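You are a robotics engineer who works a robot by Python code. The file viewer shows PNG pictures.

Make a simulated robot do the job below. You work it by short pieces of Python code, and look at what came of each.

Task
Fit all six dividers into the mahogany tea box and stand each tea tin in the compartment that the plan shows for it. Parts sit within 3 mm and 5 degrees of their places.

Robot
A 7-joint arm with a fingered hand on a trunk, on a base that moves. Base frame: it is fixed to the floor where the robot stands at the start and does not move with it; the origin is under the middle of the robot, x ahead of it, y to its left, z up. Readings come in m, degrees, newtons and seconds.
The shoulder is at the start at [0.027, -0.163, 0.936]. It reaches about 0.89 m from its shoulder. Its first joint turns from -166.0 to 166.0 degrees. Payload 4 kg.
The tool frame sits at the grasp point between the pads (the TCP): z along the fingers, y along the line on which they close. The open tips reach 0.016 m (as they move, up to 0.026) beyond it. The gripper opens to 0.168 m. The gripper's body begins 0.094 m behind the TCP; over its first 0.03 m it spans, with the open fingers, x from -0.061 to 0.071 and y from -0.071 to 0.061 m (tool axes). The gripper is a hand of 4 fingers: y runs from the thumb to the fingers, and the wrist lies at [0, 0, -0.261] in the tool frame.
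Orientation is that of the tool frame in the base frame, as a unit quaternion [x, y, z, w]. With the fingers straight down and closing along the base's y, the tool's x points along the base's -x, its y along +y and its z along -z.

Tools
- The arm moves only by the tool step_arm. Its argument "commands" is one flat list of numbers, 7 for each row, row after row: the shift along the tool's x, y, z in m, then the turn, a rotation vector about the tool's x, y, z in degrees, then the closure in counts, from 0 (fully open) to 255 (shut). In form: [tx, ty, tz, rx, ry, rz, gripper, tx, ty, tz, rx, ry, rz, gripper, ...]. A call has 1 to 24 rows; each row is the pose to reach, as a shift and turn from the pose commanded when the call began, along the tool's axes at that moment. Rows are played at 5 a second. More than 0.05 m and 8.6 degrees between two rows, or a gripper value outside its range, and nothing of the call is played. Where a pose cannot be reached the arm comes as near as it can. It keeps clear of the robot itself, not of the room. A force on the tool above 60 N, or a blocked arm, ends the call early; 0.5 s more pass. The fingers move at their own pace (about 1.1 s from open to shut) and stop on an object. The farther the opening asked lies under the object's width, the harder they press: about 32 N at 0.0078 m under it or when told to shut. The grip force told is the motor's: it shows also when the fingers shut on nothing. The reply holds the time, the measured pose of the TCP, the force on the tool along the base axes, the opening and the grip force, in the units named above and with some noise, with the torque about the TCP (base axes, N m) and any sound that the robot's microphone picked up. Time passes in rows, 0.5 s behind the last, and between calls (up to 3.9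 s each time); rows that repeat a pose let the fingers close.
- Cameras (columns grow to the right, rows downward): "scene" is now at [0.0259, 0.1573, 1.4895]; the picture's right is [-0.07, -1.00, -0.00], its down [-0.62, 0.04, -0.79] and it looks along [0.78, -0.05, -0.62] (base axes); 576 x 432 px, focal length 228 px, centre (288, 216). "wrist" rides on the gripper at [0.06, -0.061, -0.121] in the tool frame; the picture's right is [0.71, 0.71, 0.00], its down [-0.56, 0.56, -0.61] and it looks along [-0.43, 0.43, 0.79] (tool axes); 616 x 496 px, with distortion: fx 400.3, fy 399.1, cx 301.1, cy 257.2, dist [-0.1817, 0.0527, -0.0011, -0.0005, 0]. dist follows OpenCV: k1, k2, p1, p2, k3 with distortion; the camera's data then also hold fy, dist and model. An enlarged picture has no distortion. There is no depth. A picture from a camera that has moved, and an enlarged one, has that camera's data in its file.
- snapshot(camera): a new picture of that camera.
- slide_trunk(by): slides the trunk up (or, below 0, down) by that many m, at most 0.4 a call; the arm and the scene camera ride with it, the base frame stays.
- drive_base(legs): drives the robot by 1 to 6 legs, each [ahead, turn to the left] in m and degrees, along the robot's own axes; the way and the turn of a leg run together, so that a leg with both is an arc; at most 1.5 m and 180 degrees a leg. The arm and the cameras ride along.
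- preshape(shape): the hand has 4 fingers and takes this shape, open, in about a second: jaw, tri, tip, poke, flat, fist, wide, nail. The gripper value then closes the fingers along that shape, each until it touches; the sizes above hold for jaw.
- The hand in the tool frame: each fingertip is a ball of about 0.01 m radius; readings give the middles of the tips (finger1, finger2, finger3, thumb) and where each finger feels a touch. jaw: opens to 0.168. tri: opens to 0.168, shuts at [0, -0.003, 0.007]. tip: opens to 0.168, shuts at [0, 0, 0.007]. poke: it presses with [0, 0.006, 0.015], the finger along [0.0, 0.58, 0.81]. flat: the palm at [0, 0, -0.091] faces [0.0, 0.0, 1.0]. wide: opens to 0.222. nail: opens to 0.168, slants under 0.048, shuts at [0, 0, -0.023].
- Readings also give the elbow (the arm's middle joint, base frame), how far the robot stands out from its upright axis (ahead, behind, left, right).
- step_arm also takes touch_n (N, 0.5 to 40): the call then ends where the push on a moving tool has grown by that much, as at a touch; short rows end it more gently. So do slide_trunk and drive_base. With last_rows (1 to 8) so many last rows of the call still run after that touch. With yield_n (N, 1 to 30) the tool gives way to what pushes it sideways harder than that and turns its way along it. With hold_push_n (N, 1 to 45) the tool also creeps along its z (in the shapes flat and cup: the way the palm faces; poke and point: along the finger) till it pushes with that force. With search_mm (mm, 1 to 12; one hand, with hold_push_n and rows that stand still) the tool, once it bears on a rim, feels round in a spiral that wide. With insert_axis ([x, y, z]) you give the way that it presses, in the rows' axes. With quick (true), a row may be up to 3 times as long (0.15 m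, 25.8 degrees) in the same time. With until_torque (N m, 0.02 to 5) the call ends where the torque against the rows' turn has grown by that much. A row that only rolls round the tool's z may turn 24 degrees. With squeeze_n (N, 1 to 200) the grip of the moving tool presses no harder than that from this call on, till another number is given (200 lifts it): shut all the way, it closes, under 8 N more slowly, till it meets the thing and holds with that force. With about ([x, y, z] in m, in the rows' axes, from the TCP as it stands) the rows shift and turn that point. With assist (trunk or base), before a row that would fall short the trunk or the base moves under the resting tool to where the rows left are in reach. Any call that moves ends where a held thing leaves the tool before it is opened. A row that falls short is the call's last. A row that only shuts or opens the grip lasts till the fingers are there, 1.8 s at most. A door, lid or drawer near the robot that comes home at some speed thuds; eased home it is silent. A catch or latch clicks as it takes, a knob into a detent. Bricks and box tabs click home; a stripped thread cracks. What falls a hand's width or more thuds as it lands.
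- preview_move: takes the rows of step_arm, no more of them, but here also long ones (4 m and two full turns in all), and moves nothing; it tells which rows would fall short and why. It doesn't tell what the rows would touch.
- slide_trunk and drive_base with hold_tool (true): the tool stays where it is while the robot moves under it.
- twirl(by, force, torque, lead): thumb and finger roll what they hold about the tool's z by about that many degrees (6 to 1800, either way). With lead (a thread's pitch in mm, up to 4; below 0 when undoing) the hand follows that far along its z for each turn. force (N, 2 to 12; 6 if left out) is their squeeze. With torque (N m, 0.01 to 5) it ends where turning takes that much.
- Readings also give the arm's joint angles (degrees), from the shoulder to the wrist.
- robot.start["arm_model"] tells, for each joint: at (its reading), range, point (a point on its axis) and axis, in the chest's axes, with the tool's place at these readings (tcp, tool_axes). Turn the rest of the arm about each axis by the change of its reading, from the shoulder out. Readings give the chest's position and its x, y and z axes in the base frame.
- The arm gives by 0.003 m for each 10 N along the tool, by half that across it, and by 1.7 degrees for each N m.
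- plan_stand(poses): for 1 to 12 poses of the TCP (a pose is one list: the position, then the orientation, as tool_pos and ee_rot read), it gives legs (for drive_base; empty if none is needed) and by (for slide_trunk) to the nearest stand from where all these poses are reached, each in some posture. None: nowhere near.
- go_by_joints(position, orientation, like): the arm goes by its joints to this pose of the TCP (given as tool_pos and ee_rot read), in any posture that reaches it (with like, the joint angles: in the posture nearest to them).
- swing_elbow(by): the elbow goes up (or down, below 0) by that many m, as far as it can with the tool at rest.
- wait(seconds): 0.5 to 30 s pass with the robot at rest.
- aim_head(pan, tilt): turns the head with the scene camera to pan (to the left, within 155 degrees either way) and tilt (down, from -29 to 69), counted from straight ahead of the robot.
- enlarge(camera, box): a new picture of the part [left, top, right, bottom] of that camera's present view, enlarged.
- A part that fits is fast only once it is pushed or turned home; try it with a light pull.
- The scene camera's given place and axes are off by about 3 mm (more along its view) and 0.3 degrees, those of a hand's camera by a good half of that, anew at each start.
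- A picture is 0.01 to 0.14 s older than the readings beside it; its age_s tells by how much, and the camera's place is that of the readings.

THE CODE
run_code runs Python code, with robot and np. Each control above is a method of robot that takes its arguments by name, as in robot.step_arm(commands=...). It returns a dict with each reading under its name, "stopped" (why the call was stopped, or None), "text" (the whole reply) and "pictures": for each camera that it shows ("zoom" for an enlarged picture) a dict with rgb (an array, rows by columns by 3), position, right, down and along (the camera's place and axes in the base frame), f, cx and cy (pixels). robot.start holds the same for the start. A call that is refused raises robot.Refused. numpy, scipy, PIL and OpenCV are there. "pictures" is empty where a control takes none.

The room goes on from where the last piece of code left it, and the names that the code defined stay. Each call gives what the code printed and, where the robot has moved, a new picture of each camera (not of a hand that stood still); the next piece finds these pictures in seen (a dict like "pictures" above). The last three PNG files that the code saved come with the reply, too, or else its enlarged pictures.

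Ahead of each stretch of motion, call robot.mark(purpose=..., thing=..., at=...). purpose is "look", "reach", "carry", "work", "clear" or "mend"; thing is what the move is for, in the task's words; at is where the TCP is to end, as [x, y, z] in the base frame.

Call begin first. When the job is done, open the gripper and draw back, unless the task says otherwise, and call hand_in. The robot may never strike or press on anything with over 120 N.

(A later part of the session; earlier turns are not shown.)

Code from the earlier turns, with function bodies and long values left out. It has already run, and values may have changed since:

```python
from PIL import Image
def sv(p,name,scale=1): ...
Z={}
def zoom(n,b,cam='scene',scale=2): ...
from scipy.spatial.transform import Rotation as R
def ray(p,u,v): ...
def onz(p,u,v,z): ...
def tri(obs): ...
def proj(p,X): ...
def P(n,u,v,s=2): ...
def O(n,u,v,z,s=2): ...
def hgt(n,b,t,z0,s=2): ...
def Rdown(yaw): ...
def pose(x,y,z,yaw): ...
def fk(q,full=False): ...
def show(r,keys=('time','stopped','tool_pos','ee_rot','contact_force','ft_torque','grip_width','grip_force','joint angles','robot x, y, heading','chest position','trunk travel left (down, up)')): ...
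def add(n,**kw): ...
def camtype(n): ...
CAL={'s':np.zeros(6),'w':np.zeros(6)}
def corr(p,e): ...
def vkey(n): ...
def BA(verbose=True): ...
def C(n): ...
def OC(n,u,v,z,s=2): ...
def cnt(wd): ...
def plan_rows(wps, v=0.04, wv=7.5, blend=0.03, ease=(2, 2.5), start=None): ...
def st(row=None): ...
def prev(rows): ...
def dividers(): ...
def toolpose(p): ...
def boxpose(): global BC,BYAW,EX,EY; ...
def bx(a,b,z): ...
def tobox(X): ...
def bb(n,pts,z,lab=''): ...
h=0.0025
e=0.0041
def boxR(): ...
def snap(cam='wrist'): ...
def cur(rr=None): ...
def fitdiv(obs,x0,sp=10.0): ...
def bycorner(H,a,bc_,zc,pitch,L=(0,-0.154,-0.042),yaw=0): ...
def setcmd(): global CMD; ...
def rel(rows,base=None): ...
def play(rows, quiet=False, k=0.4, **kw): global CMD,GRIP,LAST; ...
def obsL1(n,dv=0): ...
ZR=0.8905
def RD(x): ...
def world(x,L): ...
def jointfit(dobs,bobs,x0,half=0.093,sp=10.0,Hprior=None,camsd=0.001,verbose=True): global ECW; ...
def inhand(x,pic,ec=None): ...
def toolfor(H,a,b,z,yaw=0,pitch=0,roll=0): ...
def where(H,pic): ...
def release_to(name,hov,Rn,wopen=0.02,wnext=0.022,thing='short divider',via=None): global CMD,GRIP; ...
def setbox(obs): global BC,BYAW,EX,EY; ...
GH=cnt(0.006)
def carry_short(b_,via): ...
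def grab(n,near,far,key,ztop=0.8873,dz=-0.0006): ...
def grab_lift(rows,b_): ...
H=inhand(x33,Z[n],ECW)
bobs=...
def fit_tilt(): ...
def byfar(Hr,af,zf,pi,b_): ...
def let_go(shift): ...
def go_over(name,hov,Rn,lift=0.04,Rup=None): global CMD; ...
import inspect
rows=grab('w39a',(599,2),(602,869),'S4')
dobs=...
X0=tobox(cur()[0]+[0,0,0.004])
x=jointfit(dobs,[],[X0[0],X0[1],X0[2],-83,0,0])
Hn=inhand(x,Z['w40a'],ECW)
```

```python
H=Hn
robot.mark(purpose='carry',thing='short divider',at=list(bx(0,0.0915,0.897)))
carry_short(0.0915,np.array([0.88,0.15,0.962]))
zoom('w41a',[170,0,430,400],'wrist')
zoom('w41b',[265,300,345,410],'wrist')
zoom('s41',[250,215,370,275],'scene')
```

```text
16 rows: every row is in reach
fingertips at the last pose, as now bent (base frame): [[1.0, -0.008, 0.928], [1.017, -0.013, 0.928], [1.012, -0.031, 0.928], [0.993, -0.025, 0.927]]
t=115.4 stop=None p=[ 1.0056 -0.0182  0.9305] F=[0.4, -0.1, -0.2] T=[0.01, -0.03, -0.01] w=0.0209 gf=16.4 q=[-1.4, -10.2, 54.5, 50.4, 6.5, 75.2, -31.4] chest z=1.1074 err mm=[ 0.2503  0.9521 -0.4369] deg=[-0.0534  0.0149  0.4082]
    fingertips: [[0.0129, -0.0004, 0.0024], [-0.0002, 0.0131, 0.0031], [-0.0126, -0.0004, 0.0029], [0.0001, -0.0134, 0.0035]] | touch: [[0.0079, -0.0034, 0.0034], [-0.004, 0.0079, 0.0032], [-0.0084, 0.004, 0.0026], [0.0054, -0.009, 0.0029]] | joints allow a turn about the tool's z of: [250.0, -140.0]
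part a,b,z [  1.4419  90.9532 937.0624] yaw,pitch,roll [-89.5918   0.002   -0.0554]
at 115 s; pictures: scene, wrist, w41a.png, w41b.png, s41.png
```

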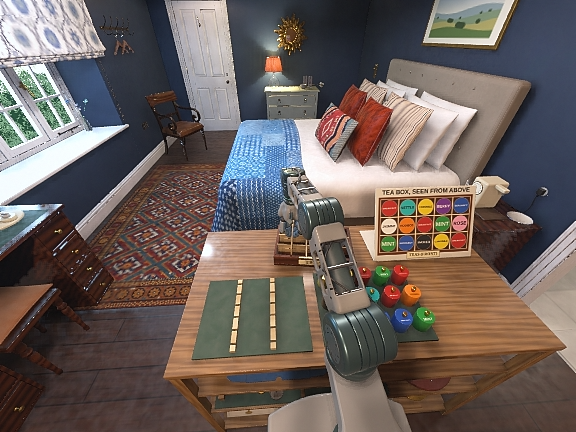

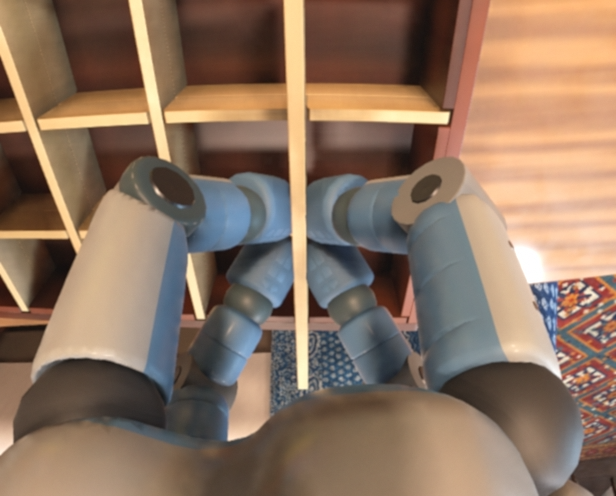

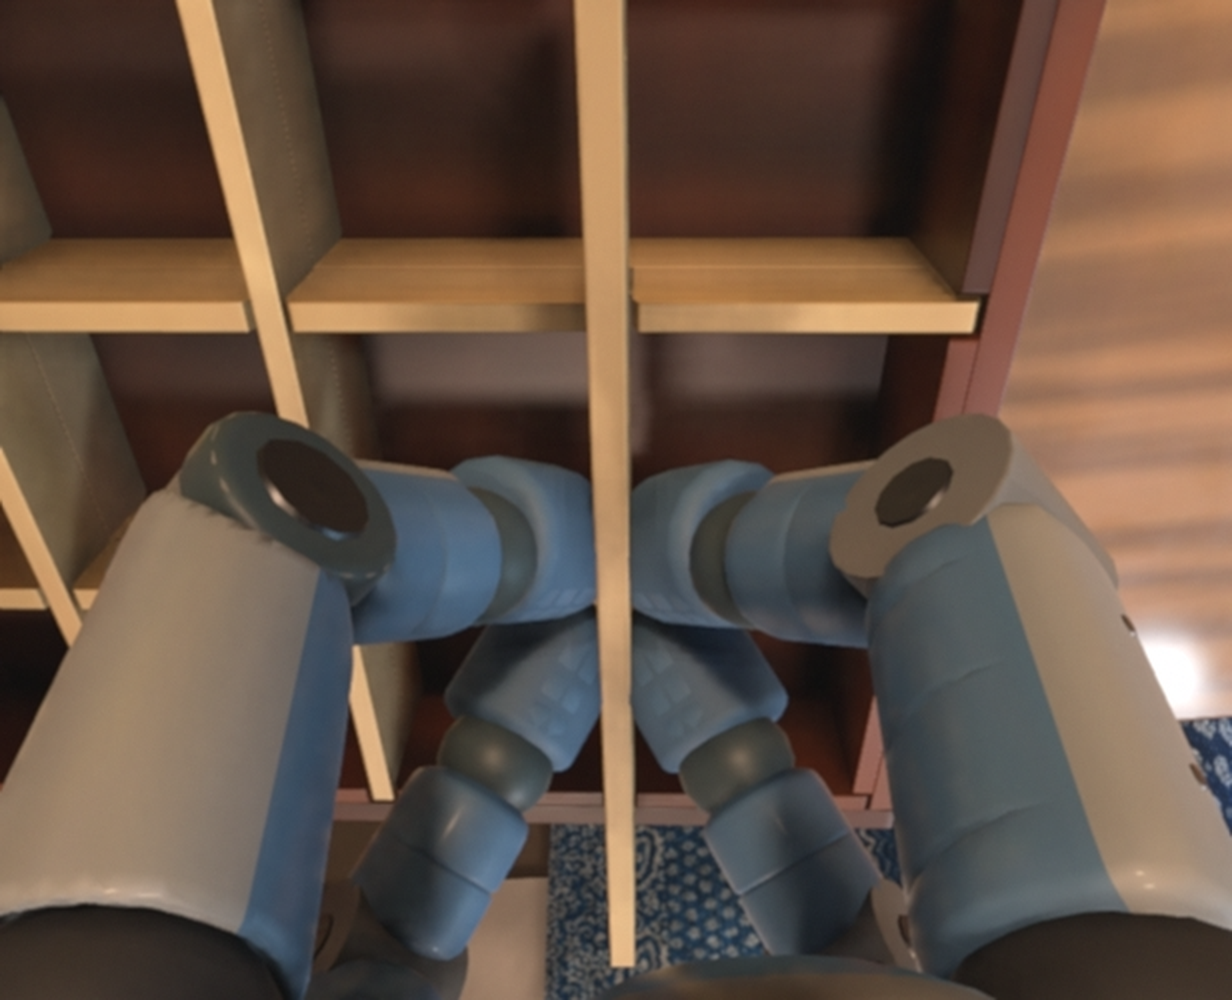

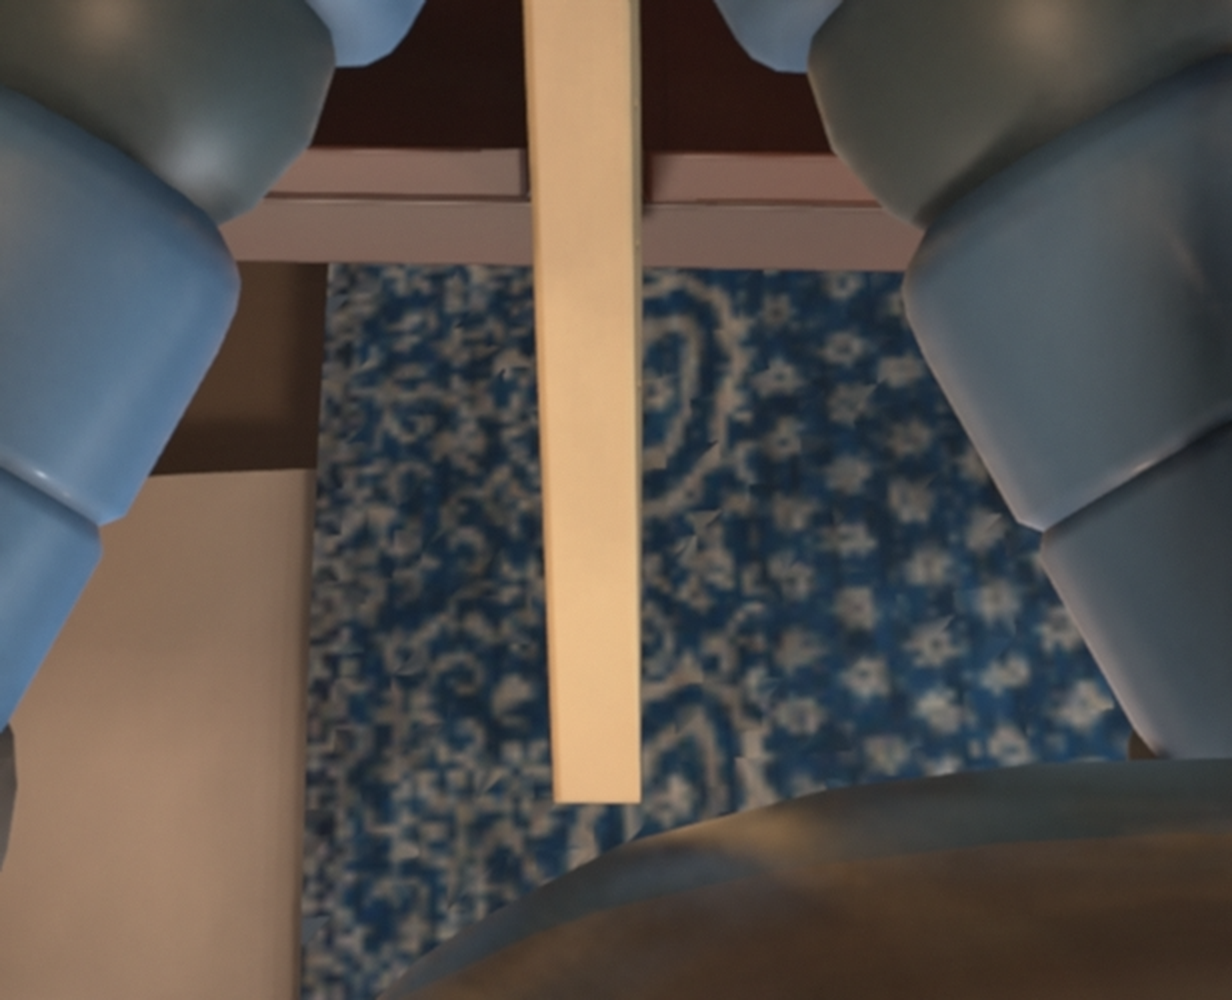

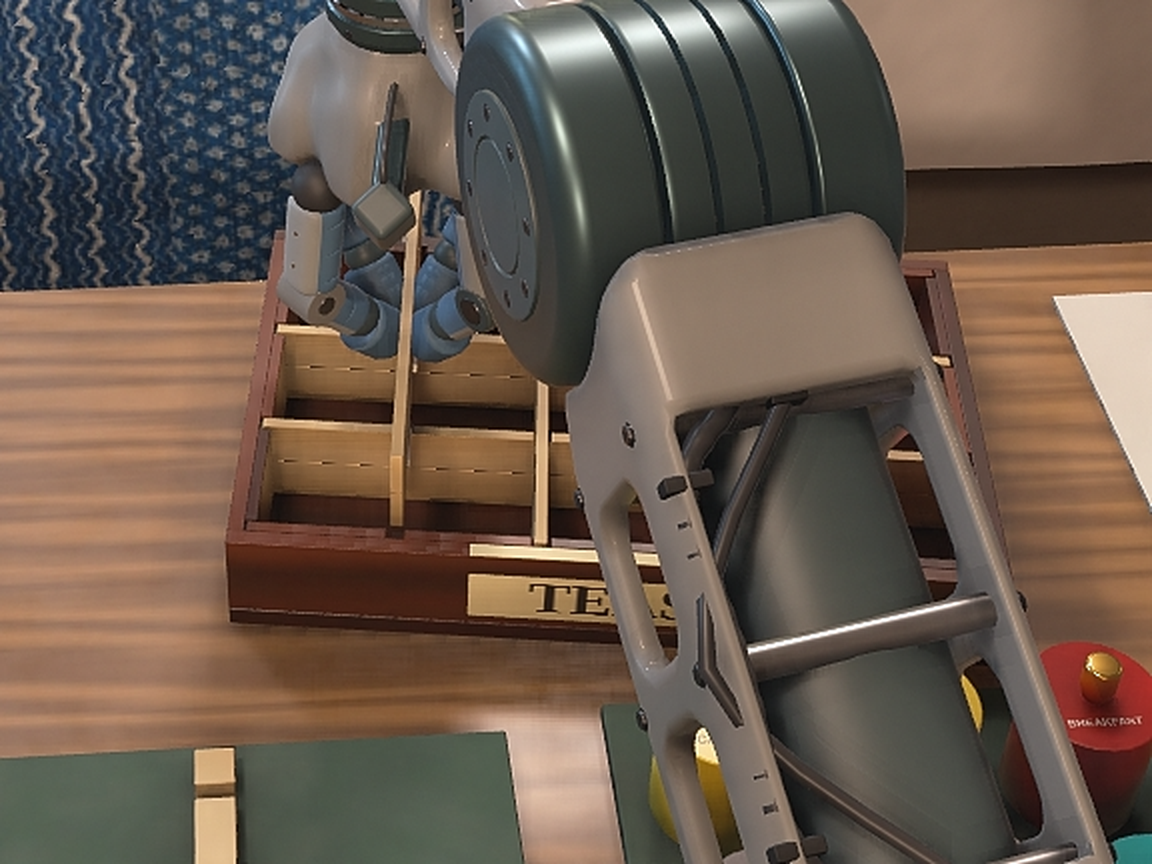

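```python
zoom('s41b',[280,244,312,268],'scene')
zoom('w41c',[265,60,345,160],'wrist')
bb('w41a',[(249,331),(294,332),(639,332),(975,333),(373,800),(393,800),(866,808)],ZR)
bb('w41b',[(521,196),(650,201),(260,195),(880,205),(330,262),(900,270)],ZR)
bb('s41',[(226,541),(277,232),(946,262),(535,546),(549,546)],ZR)
```

```text
w41a (-25.5,25.5) (-25.3,33.5) (-25.3,94.4) (-25.2,152.5) (94.4,26.7) (94.3,31.9) (94.9,152.4)
 w41b (95.6,85.6) (95.9,94.3) (95.8,67.8) (96.0,109.9) (102.5,72.2) (102.5,111.6)
 s41 (-100.3,161.9) (99.8,161.4) (99.9,-161.2) (-94.0,33.5) (-93.6,27.7)
at 115 s; pictures: s41b.png, w41c.png
```

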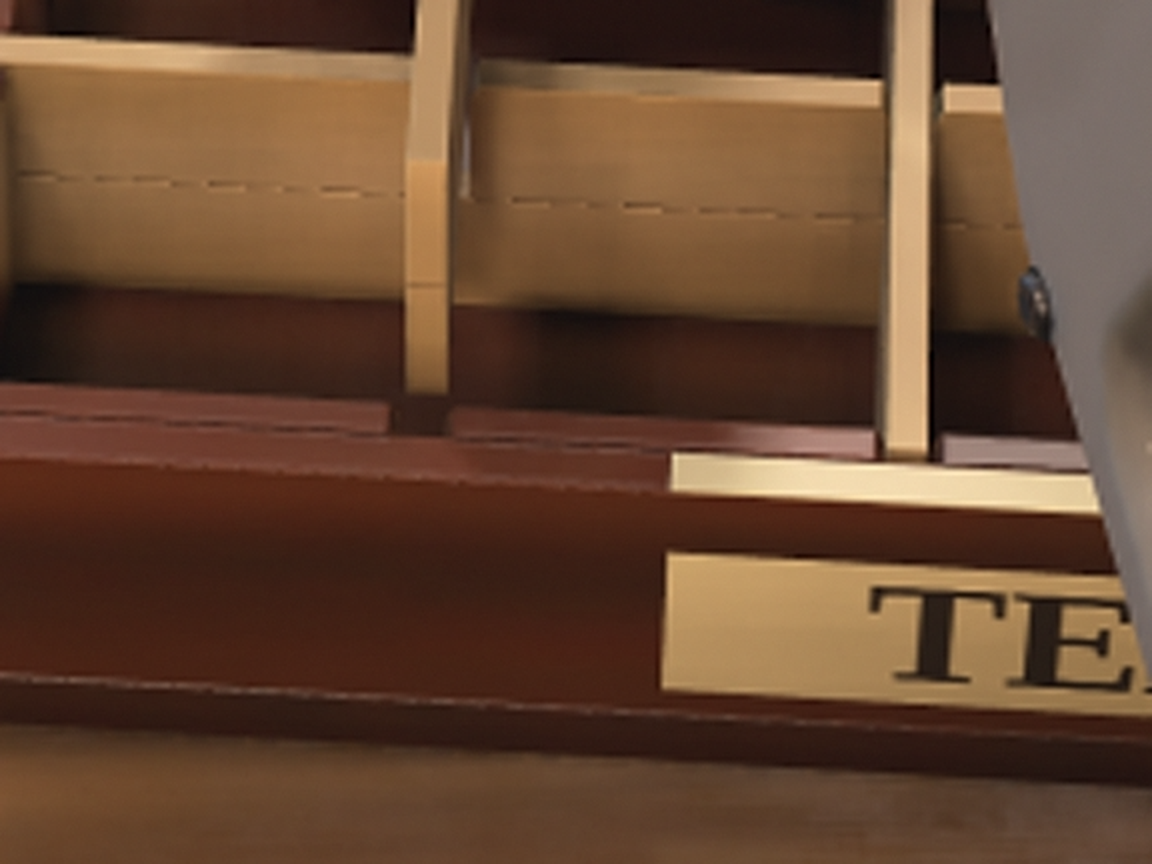

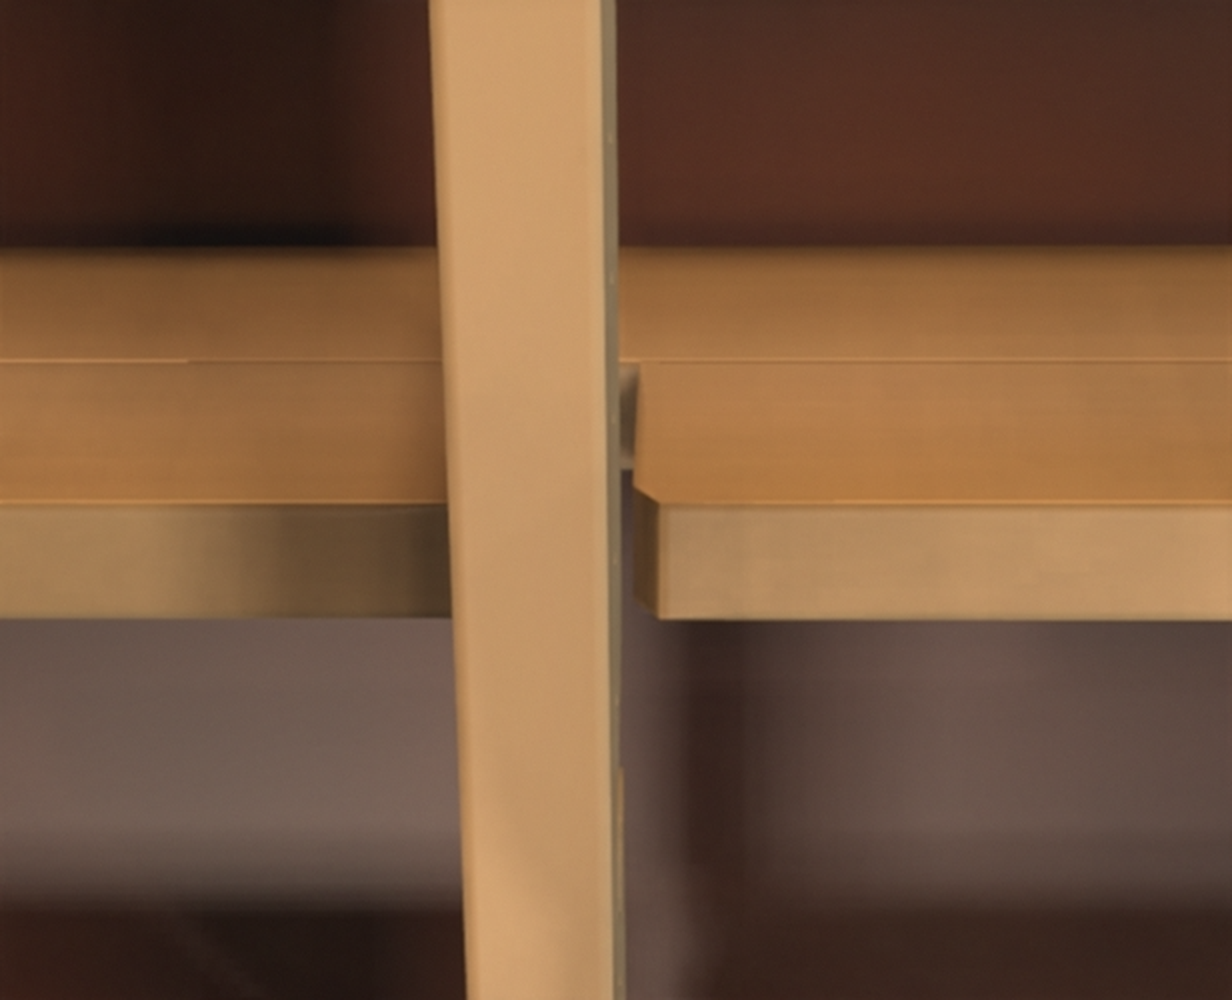

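```python
dobs=[('w41b',(h,0.0925,0),554,802),('w41b',(-h,0.0925,0),640,802),('w41a',(h,None,0),574,2),('w41a',(-h,None,0),623,2),('w41c',(h,None,0),430,2),('w41c',(-h,None,0),602,2),('w41c',(h,None,0),468,998),('w41c',(-h,None,0),611,998),('w41c',(-h,None,-0.042),617,100),
('s41b',(0,-0.093,0),428,160),('s41b',(0,-0.092,-0.042),427,393),('s41',(0,0.093,0),416,193)]
bobs=[('w41a',249,331,ZR,-28,26.8),('w41a',294,332,ZR,-28,34.9),('w41c',660,619,ZR,-28,95.8),('w41a',975,333,ZR,-28,153.8),('w41b',521,196,ZR,94,87.45),('w41b',650,201,ZR,94,95.55),('w41b',330,262,ZR,101,None),('w41b',900,270,ZR,101,None),('w41b',280,195,ZR,94,None),
('s41b',388,432,ZR,-94,95.55),('s41b',452,436,ZR,-94,87.45),('s41b',875,455,ZR,-94,34.55),('s41b',942,459,ZR,-94,26.45),('s41b',300,466,ZR,-100.6,None),('s41',226,541,ZR,-101,162),('s41',277,232,ZR,101,162)]
x=jointfit(dobs,bobs,[0,0.0915,0.937,-90,0,0])
x2=jointfit(dobs,bobs,[0,0.0915,0.937,-90,0,0],Hprior=(H,'w41a'))
print(ECW)
Hr=inhand(x2,Z['w41a']);print(Hr[0],H[0])
```

```text
a,b,z mm [ -1.6445  92.4356 939.4361] yaw,pitch,roll [-89.4373  -0.324   -0.6676] sd [2.4022 0.1674 2.1017 0.0847 0.3585 0.2733]
 res [ -0.3  -0.4   0.4  -0.4   0.5  -0.    0.8  -0.5   0.8  -1.   -0.1  -1.1   0.2  -0.1  -0.    0.4 -24.8   0.1  -0.4   0.8  -0.8   0.4  -0.4   1.    1.1  -0.9
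  -1.5   0.4   1.3  -1.   -1.1   0.    0.1   0.6  -0.1   0.7   1.    0.6   0.9   0.1   0.5   1.1   0.1  -1.4  -0.9  -0.   -0.7   1.   -2.3  -2.3  -1.4   1.
  -0.2   0.    0.4  -2.5   0.7  -0.    0.1]
  corner (0, 0.093, -0.042) [ 91.1169  92.8572 896.9137]
  corner (0, -0.093, -0.042) [-94.8712  91.0306 897.9655]
a,b,z mm [ -0.8092  92.4125 938.5088] yaw,pitch,roll [-89.4261  -0.067   -0.4631] sd [0.4971 0.1638 0.4774 0.0836 0.1649 0.2463]
 res [ -0.2  -0.6   0.3  -0.4   0.4   0.2   0.7  -0.2   0.7  -0.8  -0.7  -0.9   1.   -0.3   0.2   0.4 -25.2   0.2  -0.6   0.9  -1.    0.5  -0.3   1.1   1.5  -0.9
  -1.4   0.4   1.4  -1.   -1.1   0.   -0.    0.5  -0.2   0.7   0.9   0.6   0.7   0.1   0.4   0.9   0.   -1.6  -1.   -0.7   0.9  -1.5   1.1  -0.6  -0.2  -0.
  -0.5   1.1  -2.   -2.4  -0.9   0.9  -0.2   0.    0.4  -2.4   0.7  -0.    0.1]
  corner (0, 0.093, -0.042) [ 92.1404  93.0041 896.4015]
  corner (0, -0.093, -0.042) [-93.8501  91.1411 896.6189]
[ 0.0011 -0.002  -0.0024 -0.0018  0.0019 -0.0004]
[ 0.0063 -0.004  -0.0081] [ 0.0038 -0.0034 -0.0066]
at 115 s; pictures: none, as the robot has not moved
```

```python
dobs=dobs[:-1]
x2=jointfit(dobs,bobs,[0,0.0915,0.937,-90,0,0],Hprior=(H,'w41a'),verbose=False)
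Hr=inhand(x2,Z['w41a'])
setcmd()
robot.mark(purpose='carry',thing='short divider',at=list(toolfor(Hr,0,0.0915,0.906,-90)[0]))
rows=[(*toolfor(Hr,-0.0003,0.0915,z,-90),GH) for z in [0.9370,0.9345,0.9315,0.9285,0.9255]]
play(rows,touch_n=3);where(Hr,snap())
zoom('s42b',[280,244,312,268],'scene');zoom('w42b',[265,300,345,410],'wrist')
```

```text
a,b,z mm [ -0.7373  92.3952 938.4539] yaw,pitch,roll [-89.4409   0.022   -0.4431] sd [0.4979 0.1696 0.4711 0.0896 0.1605 0.2462]
  corner (0, 0.093, -0.042) [ 92.2775  92.978  896.4909]
  corner (0, -0.093, -0.042) [-93.7136  91.1631 896.4194]
t=116.9 stop=None p=[ 1.0055 -0.0197  0.9187] F=[-1.4, 0.9, 2.0] T=[-0.08, -0.15, 0.0] w=0.0209 gf=16.2 q=[-1.0, -10.2, 54.8, 52.2, 4.4, 72.7, -28.9] chest z=1.1074 err mm=[-0.2001 -0.5228  1.1561] deg=[-0.1268 -0.4842 -0.2536]
    fingertips: [[0.0129, -0.0004, 0.0024], [-0.0002, 0.0131, 0.0031], [-0.0123, 0.0003, 0.0027], [0.0001, -0.0134, 0.0035]] | touch: [[0.0084, -0.0035, 0.0027], [-0.0045, 0.0077, 0.0033], [-0.0075, 0.004, 0.0029], [0.0053, -0.0086, 0.0037]] | joints allow a turn about the tool's z of: [250.0, -140.0]
part a,b,z [ -0.3906  90.9693 926.5938] yaw,pitch,roll [-90.2537   0.4997   0.0291]
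at 117 s; pictures: scene, wrist, s42b.png, w42b.png
```

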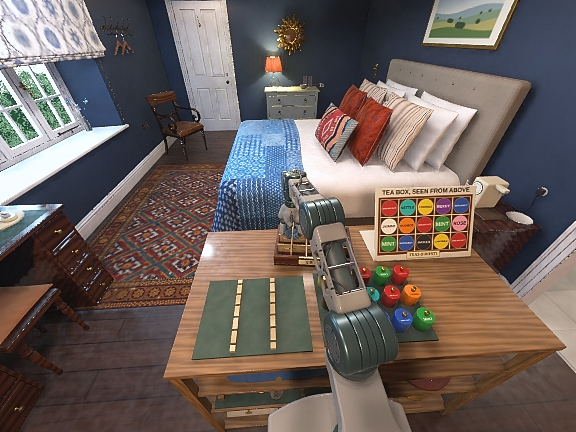

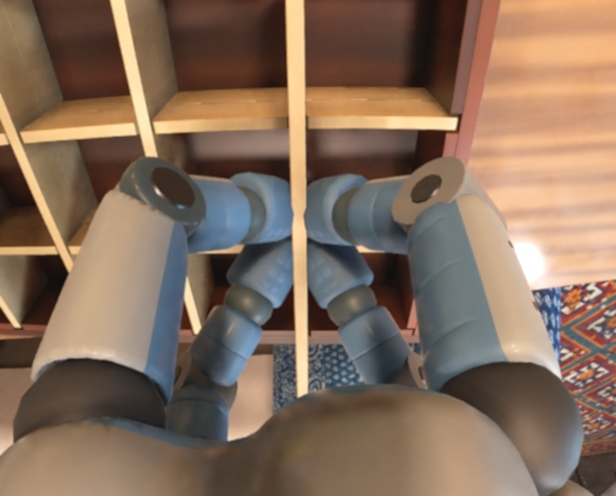

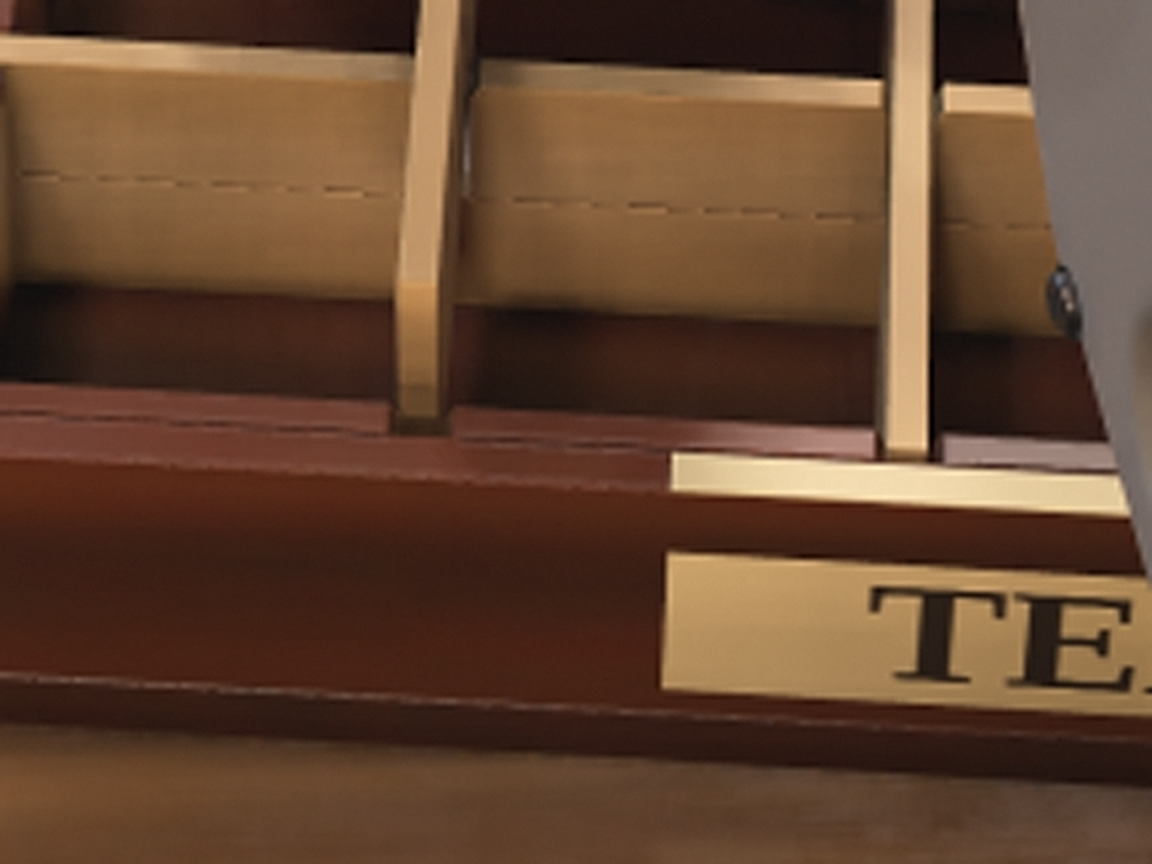

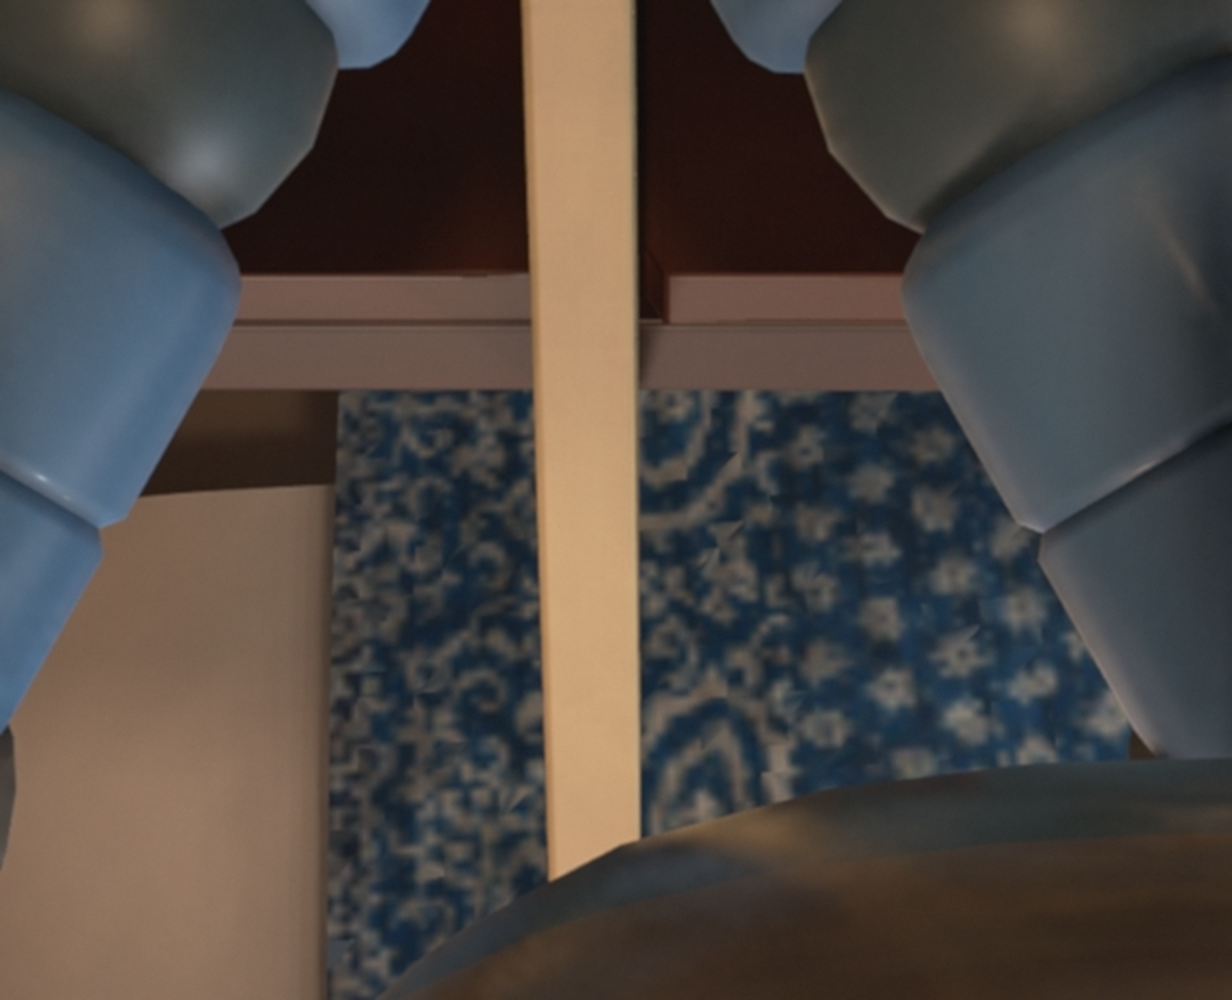

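```python
zoom('w42a',[170,0,430,400],'wrist')
pt,Rt=toolpose(Z['w42a'])
def Hmod(Hr,da,dz,th):
    # shift part in its own frame, then pivot about the grip point
    p_=Hr[0]+Hr[1].apply([0,da,dz]);g_=np.array([0,0,0.003])+(Hr[0]-H[0])
    Rr=Hr[1]*R.from_euler('x',th,degrees=True)*Hr[1].inv()
    return g_+Rr.apply(p_-g_),Rr*Hr[1]
sc=C('s42b')
for da in [0,0.001,0.002,0.003,0.004]:
  for th in [2,3,4,5]:
    Hm=Hmod(Hr,da,-da*0.8,th)
    W=lambda L:pt+Rt.apply(Hm[0]+Hm[1].apply(L))
    print(da,th,'far bottom',tobox(W([0,0.092,-0.042]))*1000,'near top px',proj(sc,W([0,-0.093,0]))[0]*2,'near rim a',tobox(W([0,-0.093,-0.03]))[0]*1000)
pt0,Rt0=toolpose(Z['w41a'])
for da in [0,0.002,0.004]:
    Hm=Hmod(Hr,da,-da*0.8,0);print(proj(C('s41b'),pt0+Rt0.apply(Hm[0]+Hm[1].apply([0,-0.093,0])))[0]*2)
```

```text
0 2 far bottom [ 93.0233  90.5753 888.4605] near top px [425.232  256.2248] near rim a -92.32220178393024
0 3 far bottom [ 93.509   90.5724 890.0051] near top px [425.0947 266.412 ] near rim a -91.87668275624203
0 4 far bottom [ 93.9677  90.5696 891.558 ] near top px [424.9735 276.4029] near rim a -91.40172466643288
0 5 far bottom [ 94.3992  90.5669 893.1186] near top px [424.8686 286.1943] near rim a -90.89747219133794
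0.001 2 far bottom [ 94.0573  90.5711 887.7048] near top px [425.7398 254.3189] near rim a -91.28827009171984
0.001 3 far bottom [ 94.556   90.5681 889.2676] near top px [425.6101 264.3132] near rim a -90.82972124679642
0.001 4 far bottom [ 95.0274  90.5653 890.8389] near top px [425.4963 274.1127] near rim a -90.34205225436985
0.001 5 far bottom [ 95.4712  90.5625 892.4181] near top px [425.3984 283.7142] near rim a -89.82541166313949
0.002 2 far bottom [ 95.0912  90.567  886.9492] near top px [426.2462 252.4184] near rim a -90.25433839950948
0.002 3 far bottom [ 95.6029  90.5639 888.5302] near top px [426.124  262.2204] near rim a -89.78275973735072
0.002 4 far bottom [ 96.087   90.5609 890.1198] near top px [426.0175 271.829 ] near rim a -89.28237984230681
0.002 5 far bottom [ 96.5433  90.5581 891.7176] near top px [425.9268 281.2411] near rim a -88.75335113494104
0.003 2 far bottom [ 96.1251  90.5628 886.1936] near top px [426.7512 250.5232] near rim a -89.22040670729909
0.003 3 far bottom [ 96.6499  90.5596 887.7927] near top px [426.6365 260.1335] near rim a -88.73579822790502
0.003 4 far bottom [ 97.1467  90.5566 889.4007] near top px [426.5373 269.5517] near rim a -88.22270743024367
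0.003 5 far bottom [ 97.6154  90.5537 891.0172] near top px [426.4537 278.7751] near rim a -87.68129060674258
0.004 2 far bottom [ 97.1591  90.5586 885.438 ] near top px [427.2547 248.6335] near rim a -88.1864750150887
0.004 3 far bottom [ 97.6969  90.5554 887.0552] near top px [427.1475 258.0525] near rim a -87.68883671845931
0.004 4 far bottom [ 98.2064  90.5523 888.6816] near top px [427.0556 267.281 ] near rim a -87.16303501818064
0.004 5 far bottom [ 98.6874  90.5493 890.3167] near top px [426.9792 276.3159] near rim a -86.60923007854414
[425.2439 165.0081]
[426.1027 162.3125]
[426.9566 159.6324]
at 117 s; pictures: w42a.png
```

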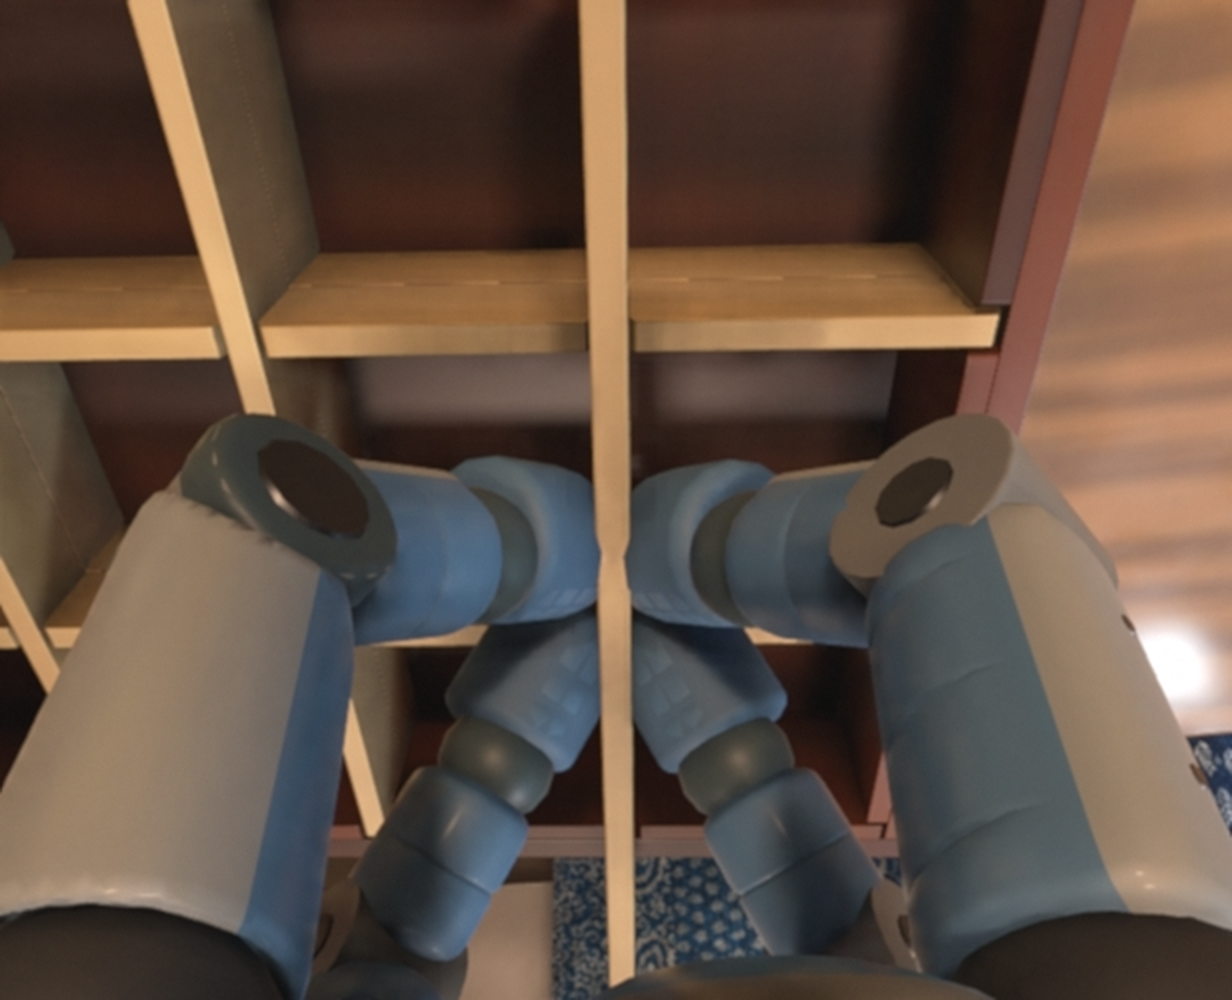

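```python
from scipy.ndimage import map_coordinates
zoom('w42c',[265,0,345,80],'wrist');zoom('w42d',[265,80,345,160],'wrist');zoom('w42e',[265,310,345,390],'wrist')
def prof(n,v,u0,u1,hw=6,vert=False):
    im=np.asarray(Z[n]['rgb']).astype(float)
    if vert: im=im.transpose(1,0,2)
    return np.arange(u0,u1),im[v-hw:v+hw+1,u0:u1].mean(0)
def edge(n,v,u,r=7,hw=4,vert=False):
    us,pf=prof(n,v,max(u-r,0),u+r+1,hw,vert);g_=np.linalg.norm(np.diff(pf,axis=0),axis=1);i=g_.argmax();lo,hi=max(i-3,0),min(i+4,len(g_))
    w_=np.clip(g_[lo:hi]-0.25*g_[i],0,None);return float((w_*(us[lo:hi]+0.5)).sum()/w_.sum())
import matplotlib;matplotlib.use('Agg');import matplotlib.pyplot as plt
```

```text
Traceback (most recent call last):
  File "code94", line 10, in <module>
    import matplotlib;matplotlib.use('Agg');import matplotlib.pyplot as plt
    ^^^^^^^^^^^^^^^^^
ModuleNotFoundError: No module named 'matplotlib'
at 117 s; pictures: w42c.png, w42d.png, w42e.png
```

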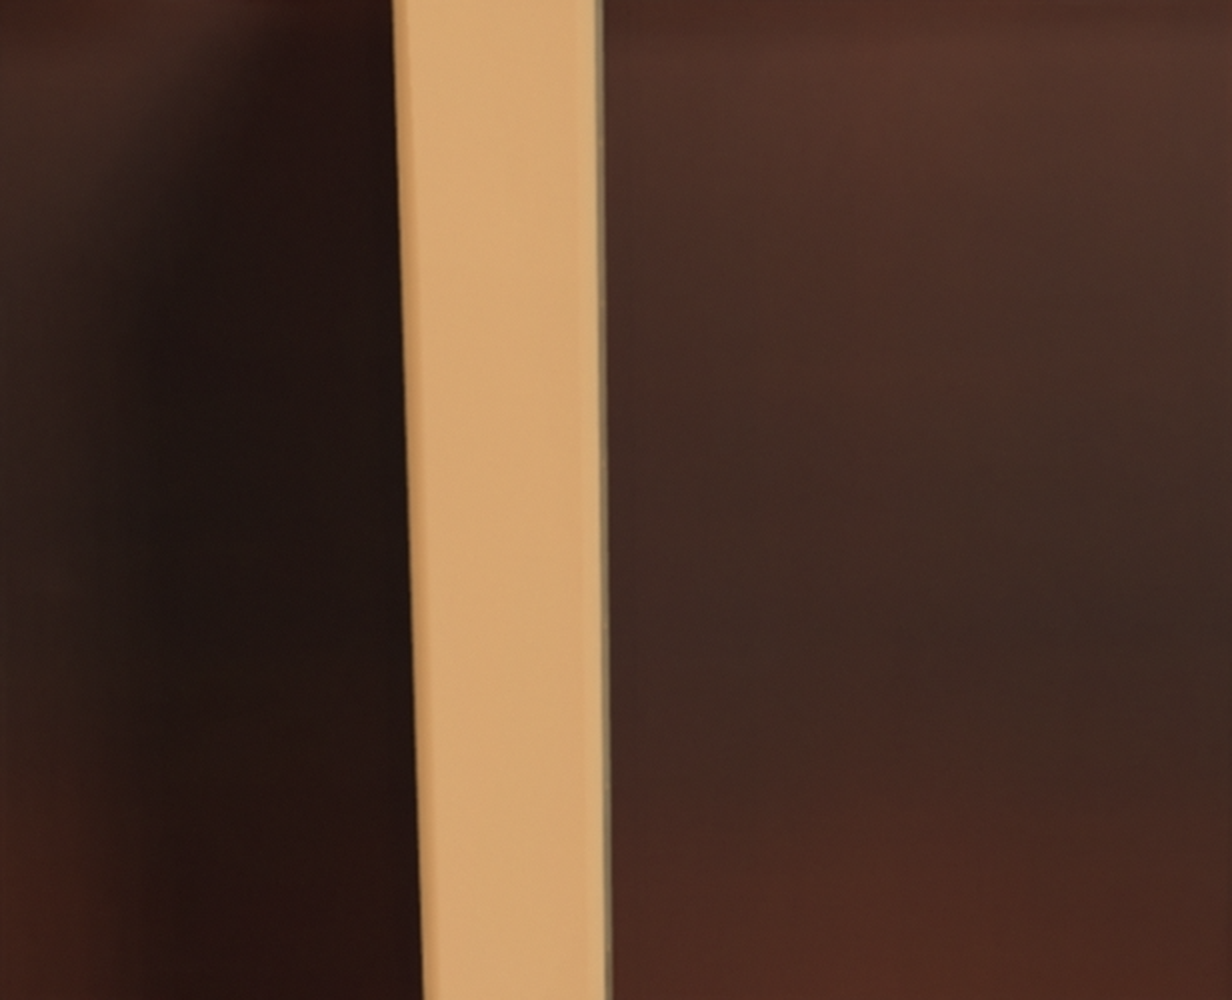

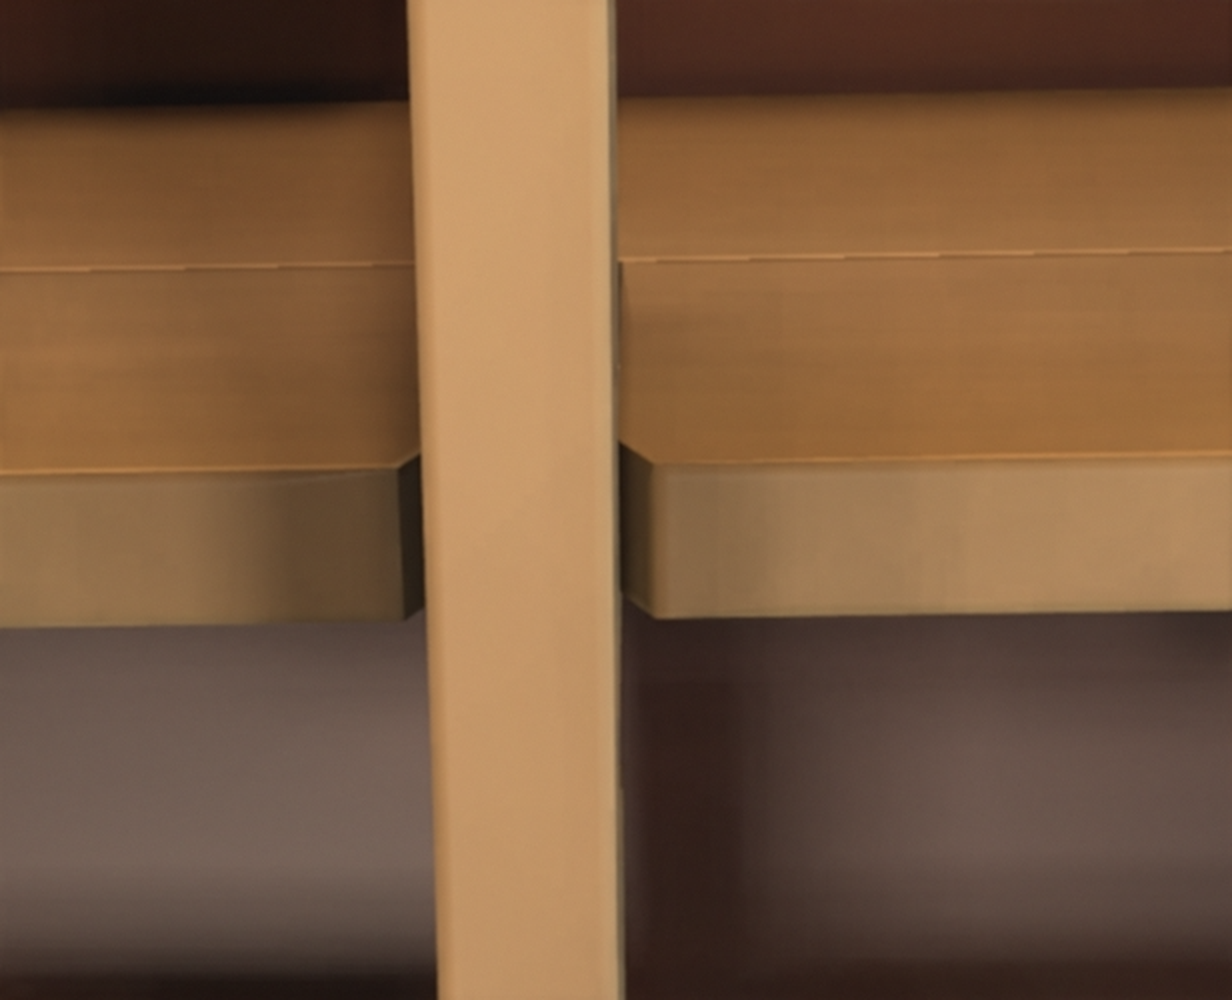

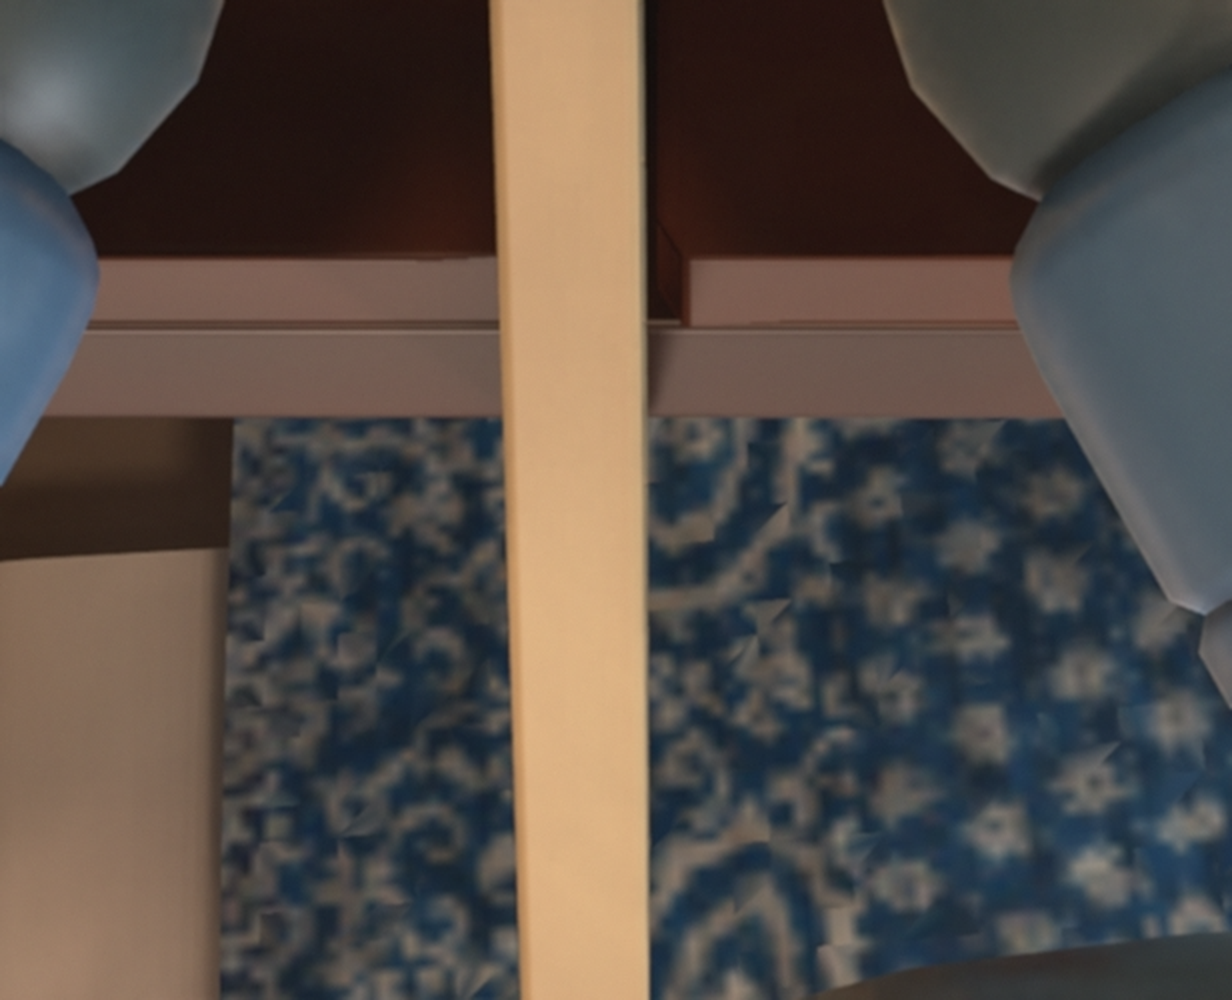

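```python
def crop(n,u0,v0,u1,v1,out,k=6,gain=1.0):
    im=np.asarray(Z[n]['rgb']).astype(float)[v0//2:v1//2,u0//2:u1//2]*gain
    Image.fromarray(np.clip(im,0,255).astype(np.uint8)).resize(((u1//2-u0//2)*k,(v1//2-v0//2)*k),Image.LANCZOS).save(out)
dobs1=dobs+[('w41c',(-h,-0.0305+e,-0.042),623,768)]
x1=jointfit(dobs1,bobs,[0,0.0915,0.937,-90,0,0])
H1=inhand(x1,Z['w41a'],ECW);print(H1[0],inhand(x1,Z['w41a'])[0])
bb('w42d',[(405,620),(657,617)],ZR);bb('w42e',[(690,326),(200,328),(900,418)],ZR)
dobs2=[('w42c',(h,None,0),392,2),('w42c',(-h,None,0),596,2),('w42c',(h,None,0),424,998),('w42c',(-h,None,0),604,998),('w42e',(h,None,0),489,2),('w42e',(-h,None,0),643,2),('w42e',(h,None,0),520,998),('w42e',(-h,None,0),649,998),('w42c',(-h,None,-0.042),604,2),
('w42d',(-h,-0.0305+e,-0.042),623,790),('s42b',(0,-0.093,0),416,282)]
bobs2=[('w42d',405,620,ZR,-28,87.7),('w42d',657,617,ZR,-28,95.8),('w42e',690,326,ZR,94,95.55),('w42e',200,328,ZR,94,None),('w42e',900,418,ZR,101,None),('w42e',200,415,ZR,101,None),
('s42b',388,432,ZR,-94,95.55),('s42b',452,436,ZR,-94,87.45),('s42b',875,455,ZR,-94,34.55),('s42b',942,459,ZR,-94,26.45),('s42b',300,466,ZR,-100.6,None)]
x3=jointfit(dobs2,bobs2,[0,0.0915,0.925,-90,5,0],sp=30)
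crop('w42d',580,700,680,1000,'c1.png',6,1.4);crop('w41c',580,700,680,1000,'c2.png',6,1.4)
```

```text
a,b,z mm [  4.1847  92.3312 934.3775] yaw,pitch,roll [-89.4551   0.5411  -0.5228] sd [0.3175 0.1618 0.4355 0.0877 0.1953 0.2128]
 res [ 0.  -0.1 -0.2  0.  -0.3  0.6  0.   0.2  0.1 -0.4 -0.1 -0.3  0.8  0.4 -1.3  0.2 -0.1 -0.  -0.4  0.7 -0.8  0.4 -0.2  1.1  1.5 -0.7 -1.5  0.5  1.3 -0.8 -0.9
  0.2 -0.1  0.4 -0.3  0.5  0.9  0.6  0.7  0.1  0.4  0.9 -0.3 -2.3 -1.3  0.1 -0.5  1.2 -2.2 -2.4 -1.3  0.6 -0.1  0.2  0.4 -1.1  0.4 -0.1  0.1]
  corner (0, 0.093, -0.042) [ 97.5766  92.8361 893.2594]
  corner (0, -0.093, -0.042) [-88.4067  91.0674 891.5029]
[-0.0001  0.0007 -0.0032] [ 0.0029 -0.0004 -0.004 ]
 w42d (-25.6,85.0) (-25.6,93.2)
 w42e (96.2,93.2) (96.3,70.0) (102.9,103.2)
a,b,z mm [  3.3009  92.0694 924.2789] yaw,pitch,roll [-90.3115   7.4357  -0.4144] sd [1.709  0.1934 2.8908 0.1093 0.8445 0.2336]
 res [-0.   0.1  0.1 -0.3 -0.1  0.7 -0.1 -0.2  0.1  0.2  0.  -0.2  0.   0.3 -0.8  0.4 -0.3  0.6  0.5  0.8 -0.3 -1.6 -0.4  0.  -0.6  0.2  0.5  0.3  0.4 -0.2  0.1
  0.2 -0.4  2.4 -1.7 -1.8  0.1  0.2  0.5  0.1  0.2 -0.  -0.1  0.2  0.1]
  corner (0, 0.093, -0.042) [100.9509  91.2347 894.6686]
  corner (0, -0.093, -0.042) [-83.4822  92.2375 870.5977]
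at 117 s; pictures: c1.png, c2.png
```

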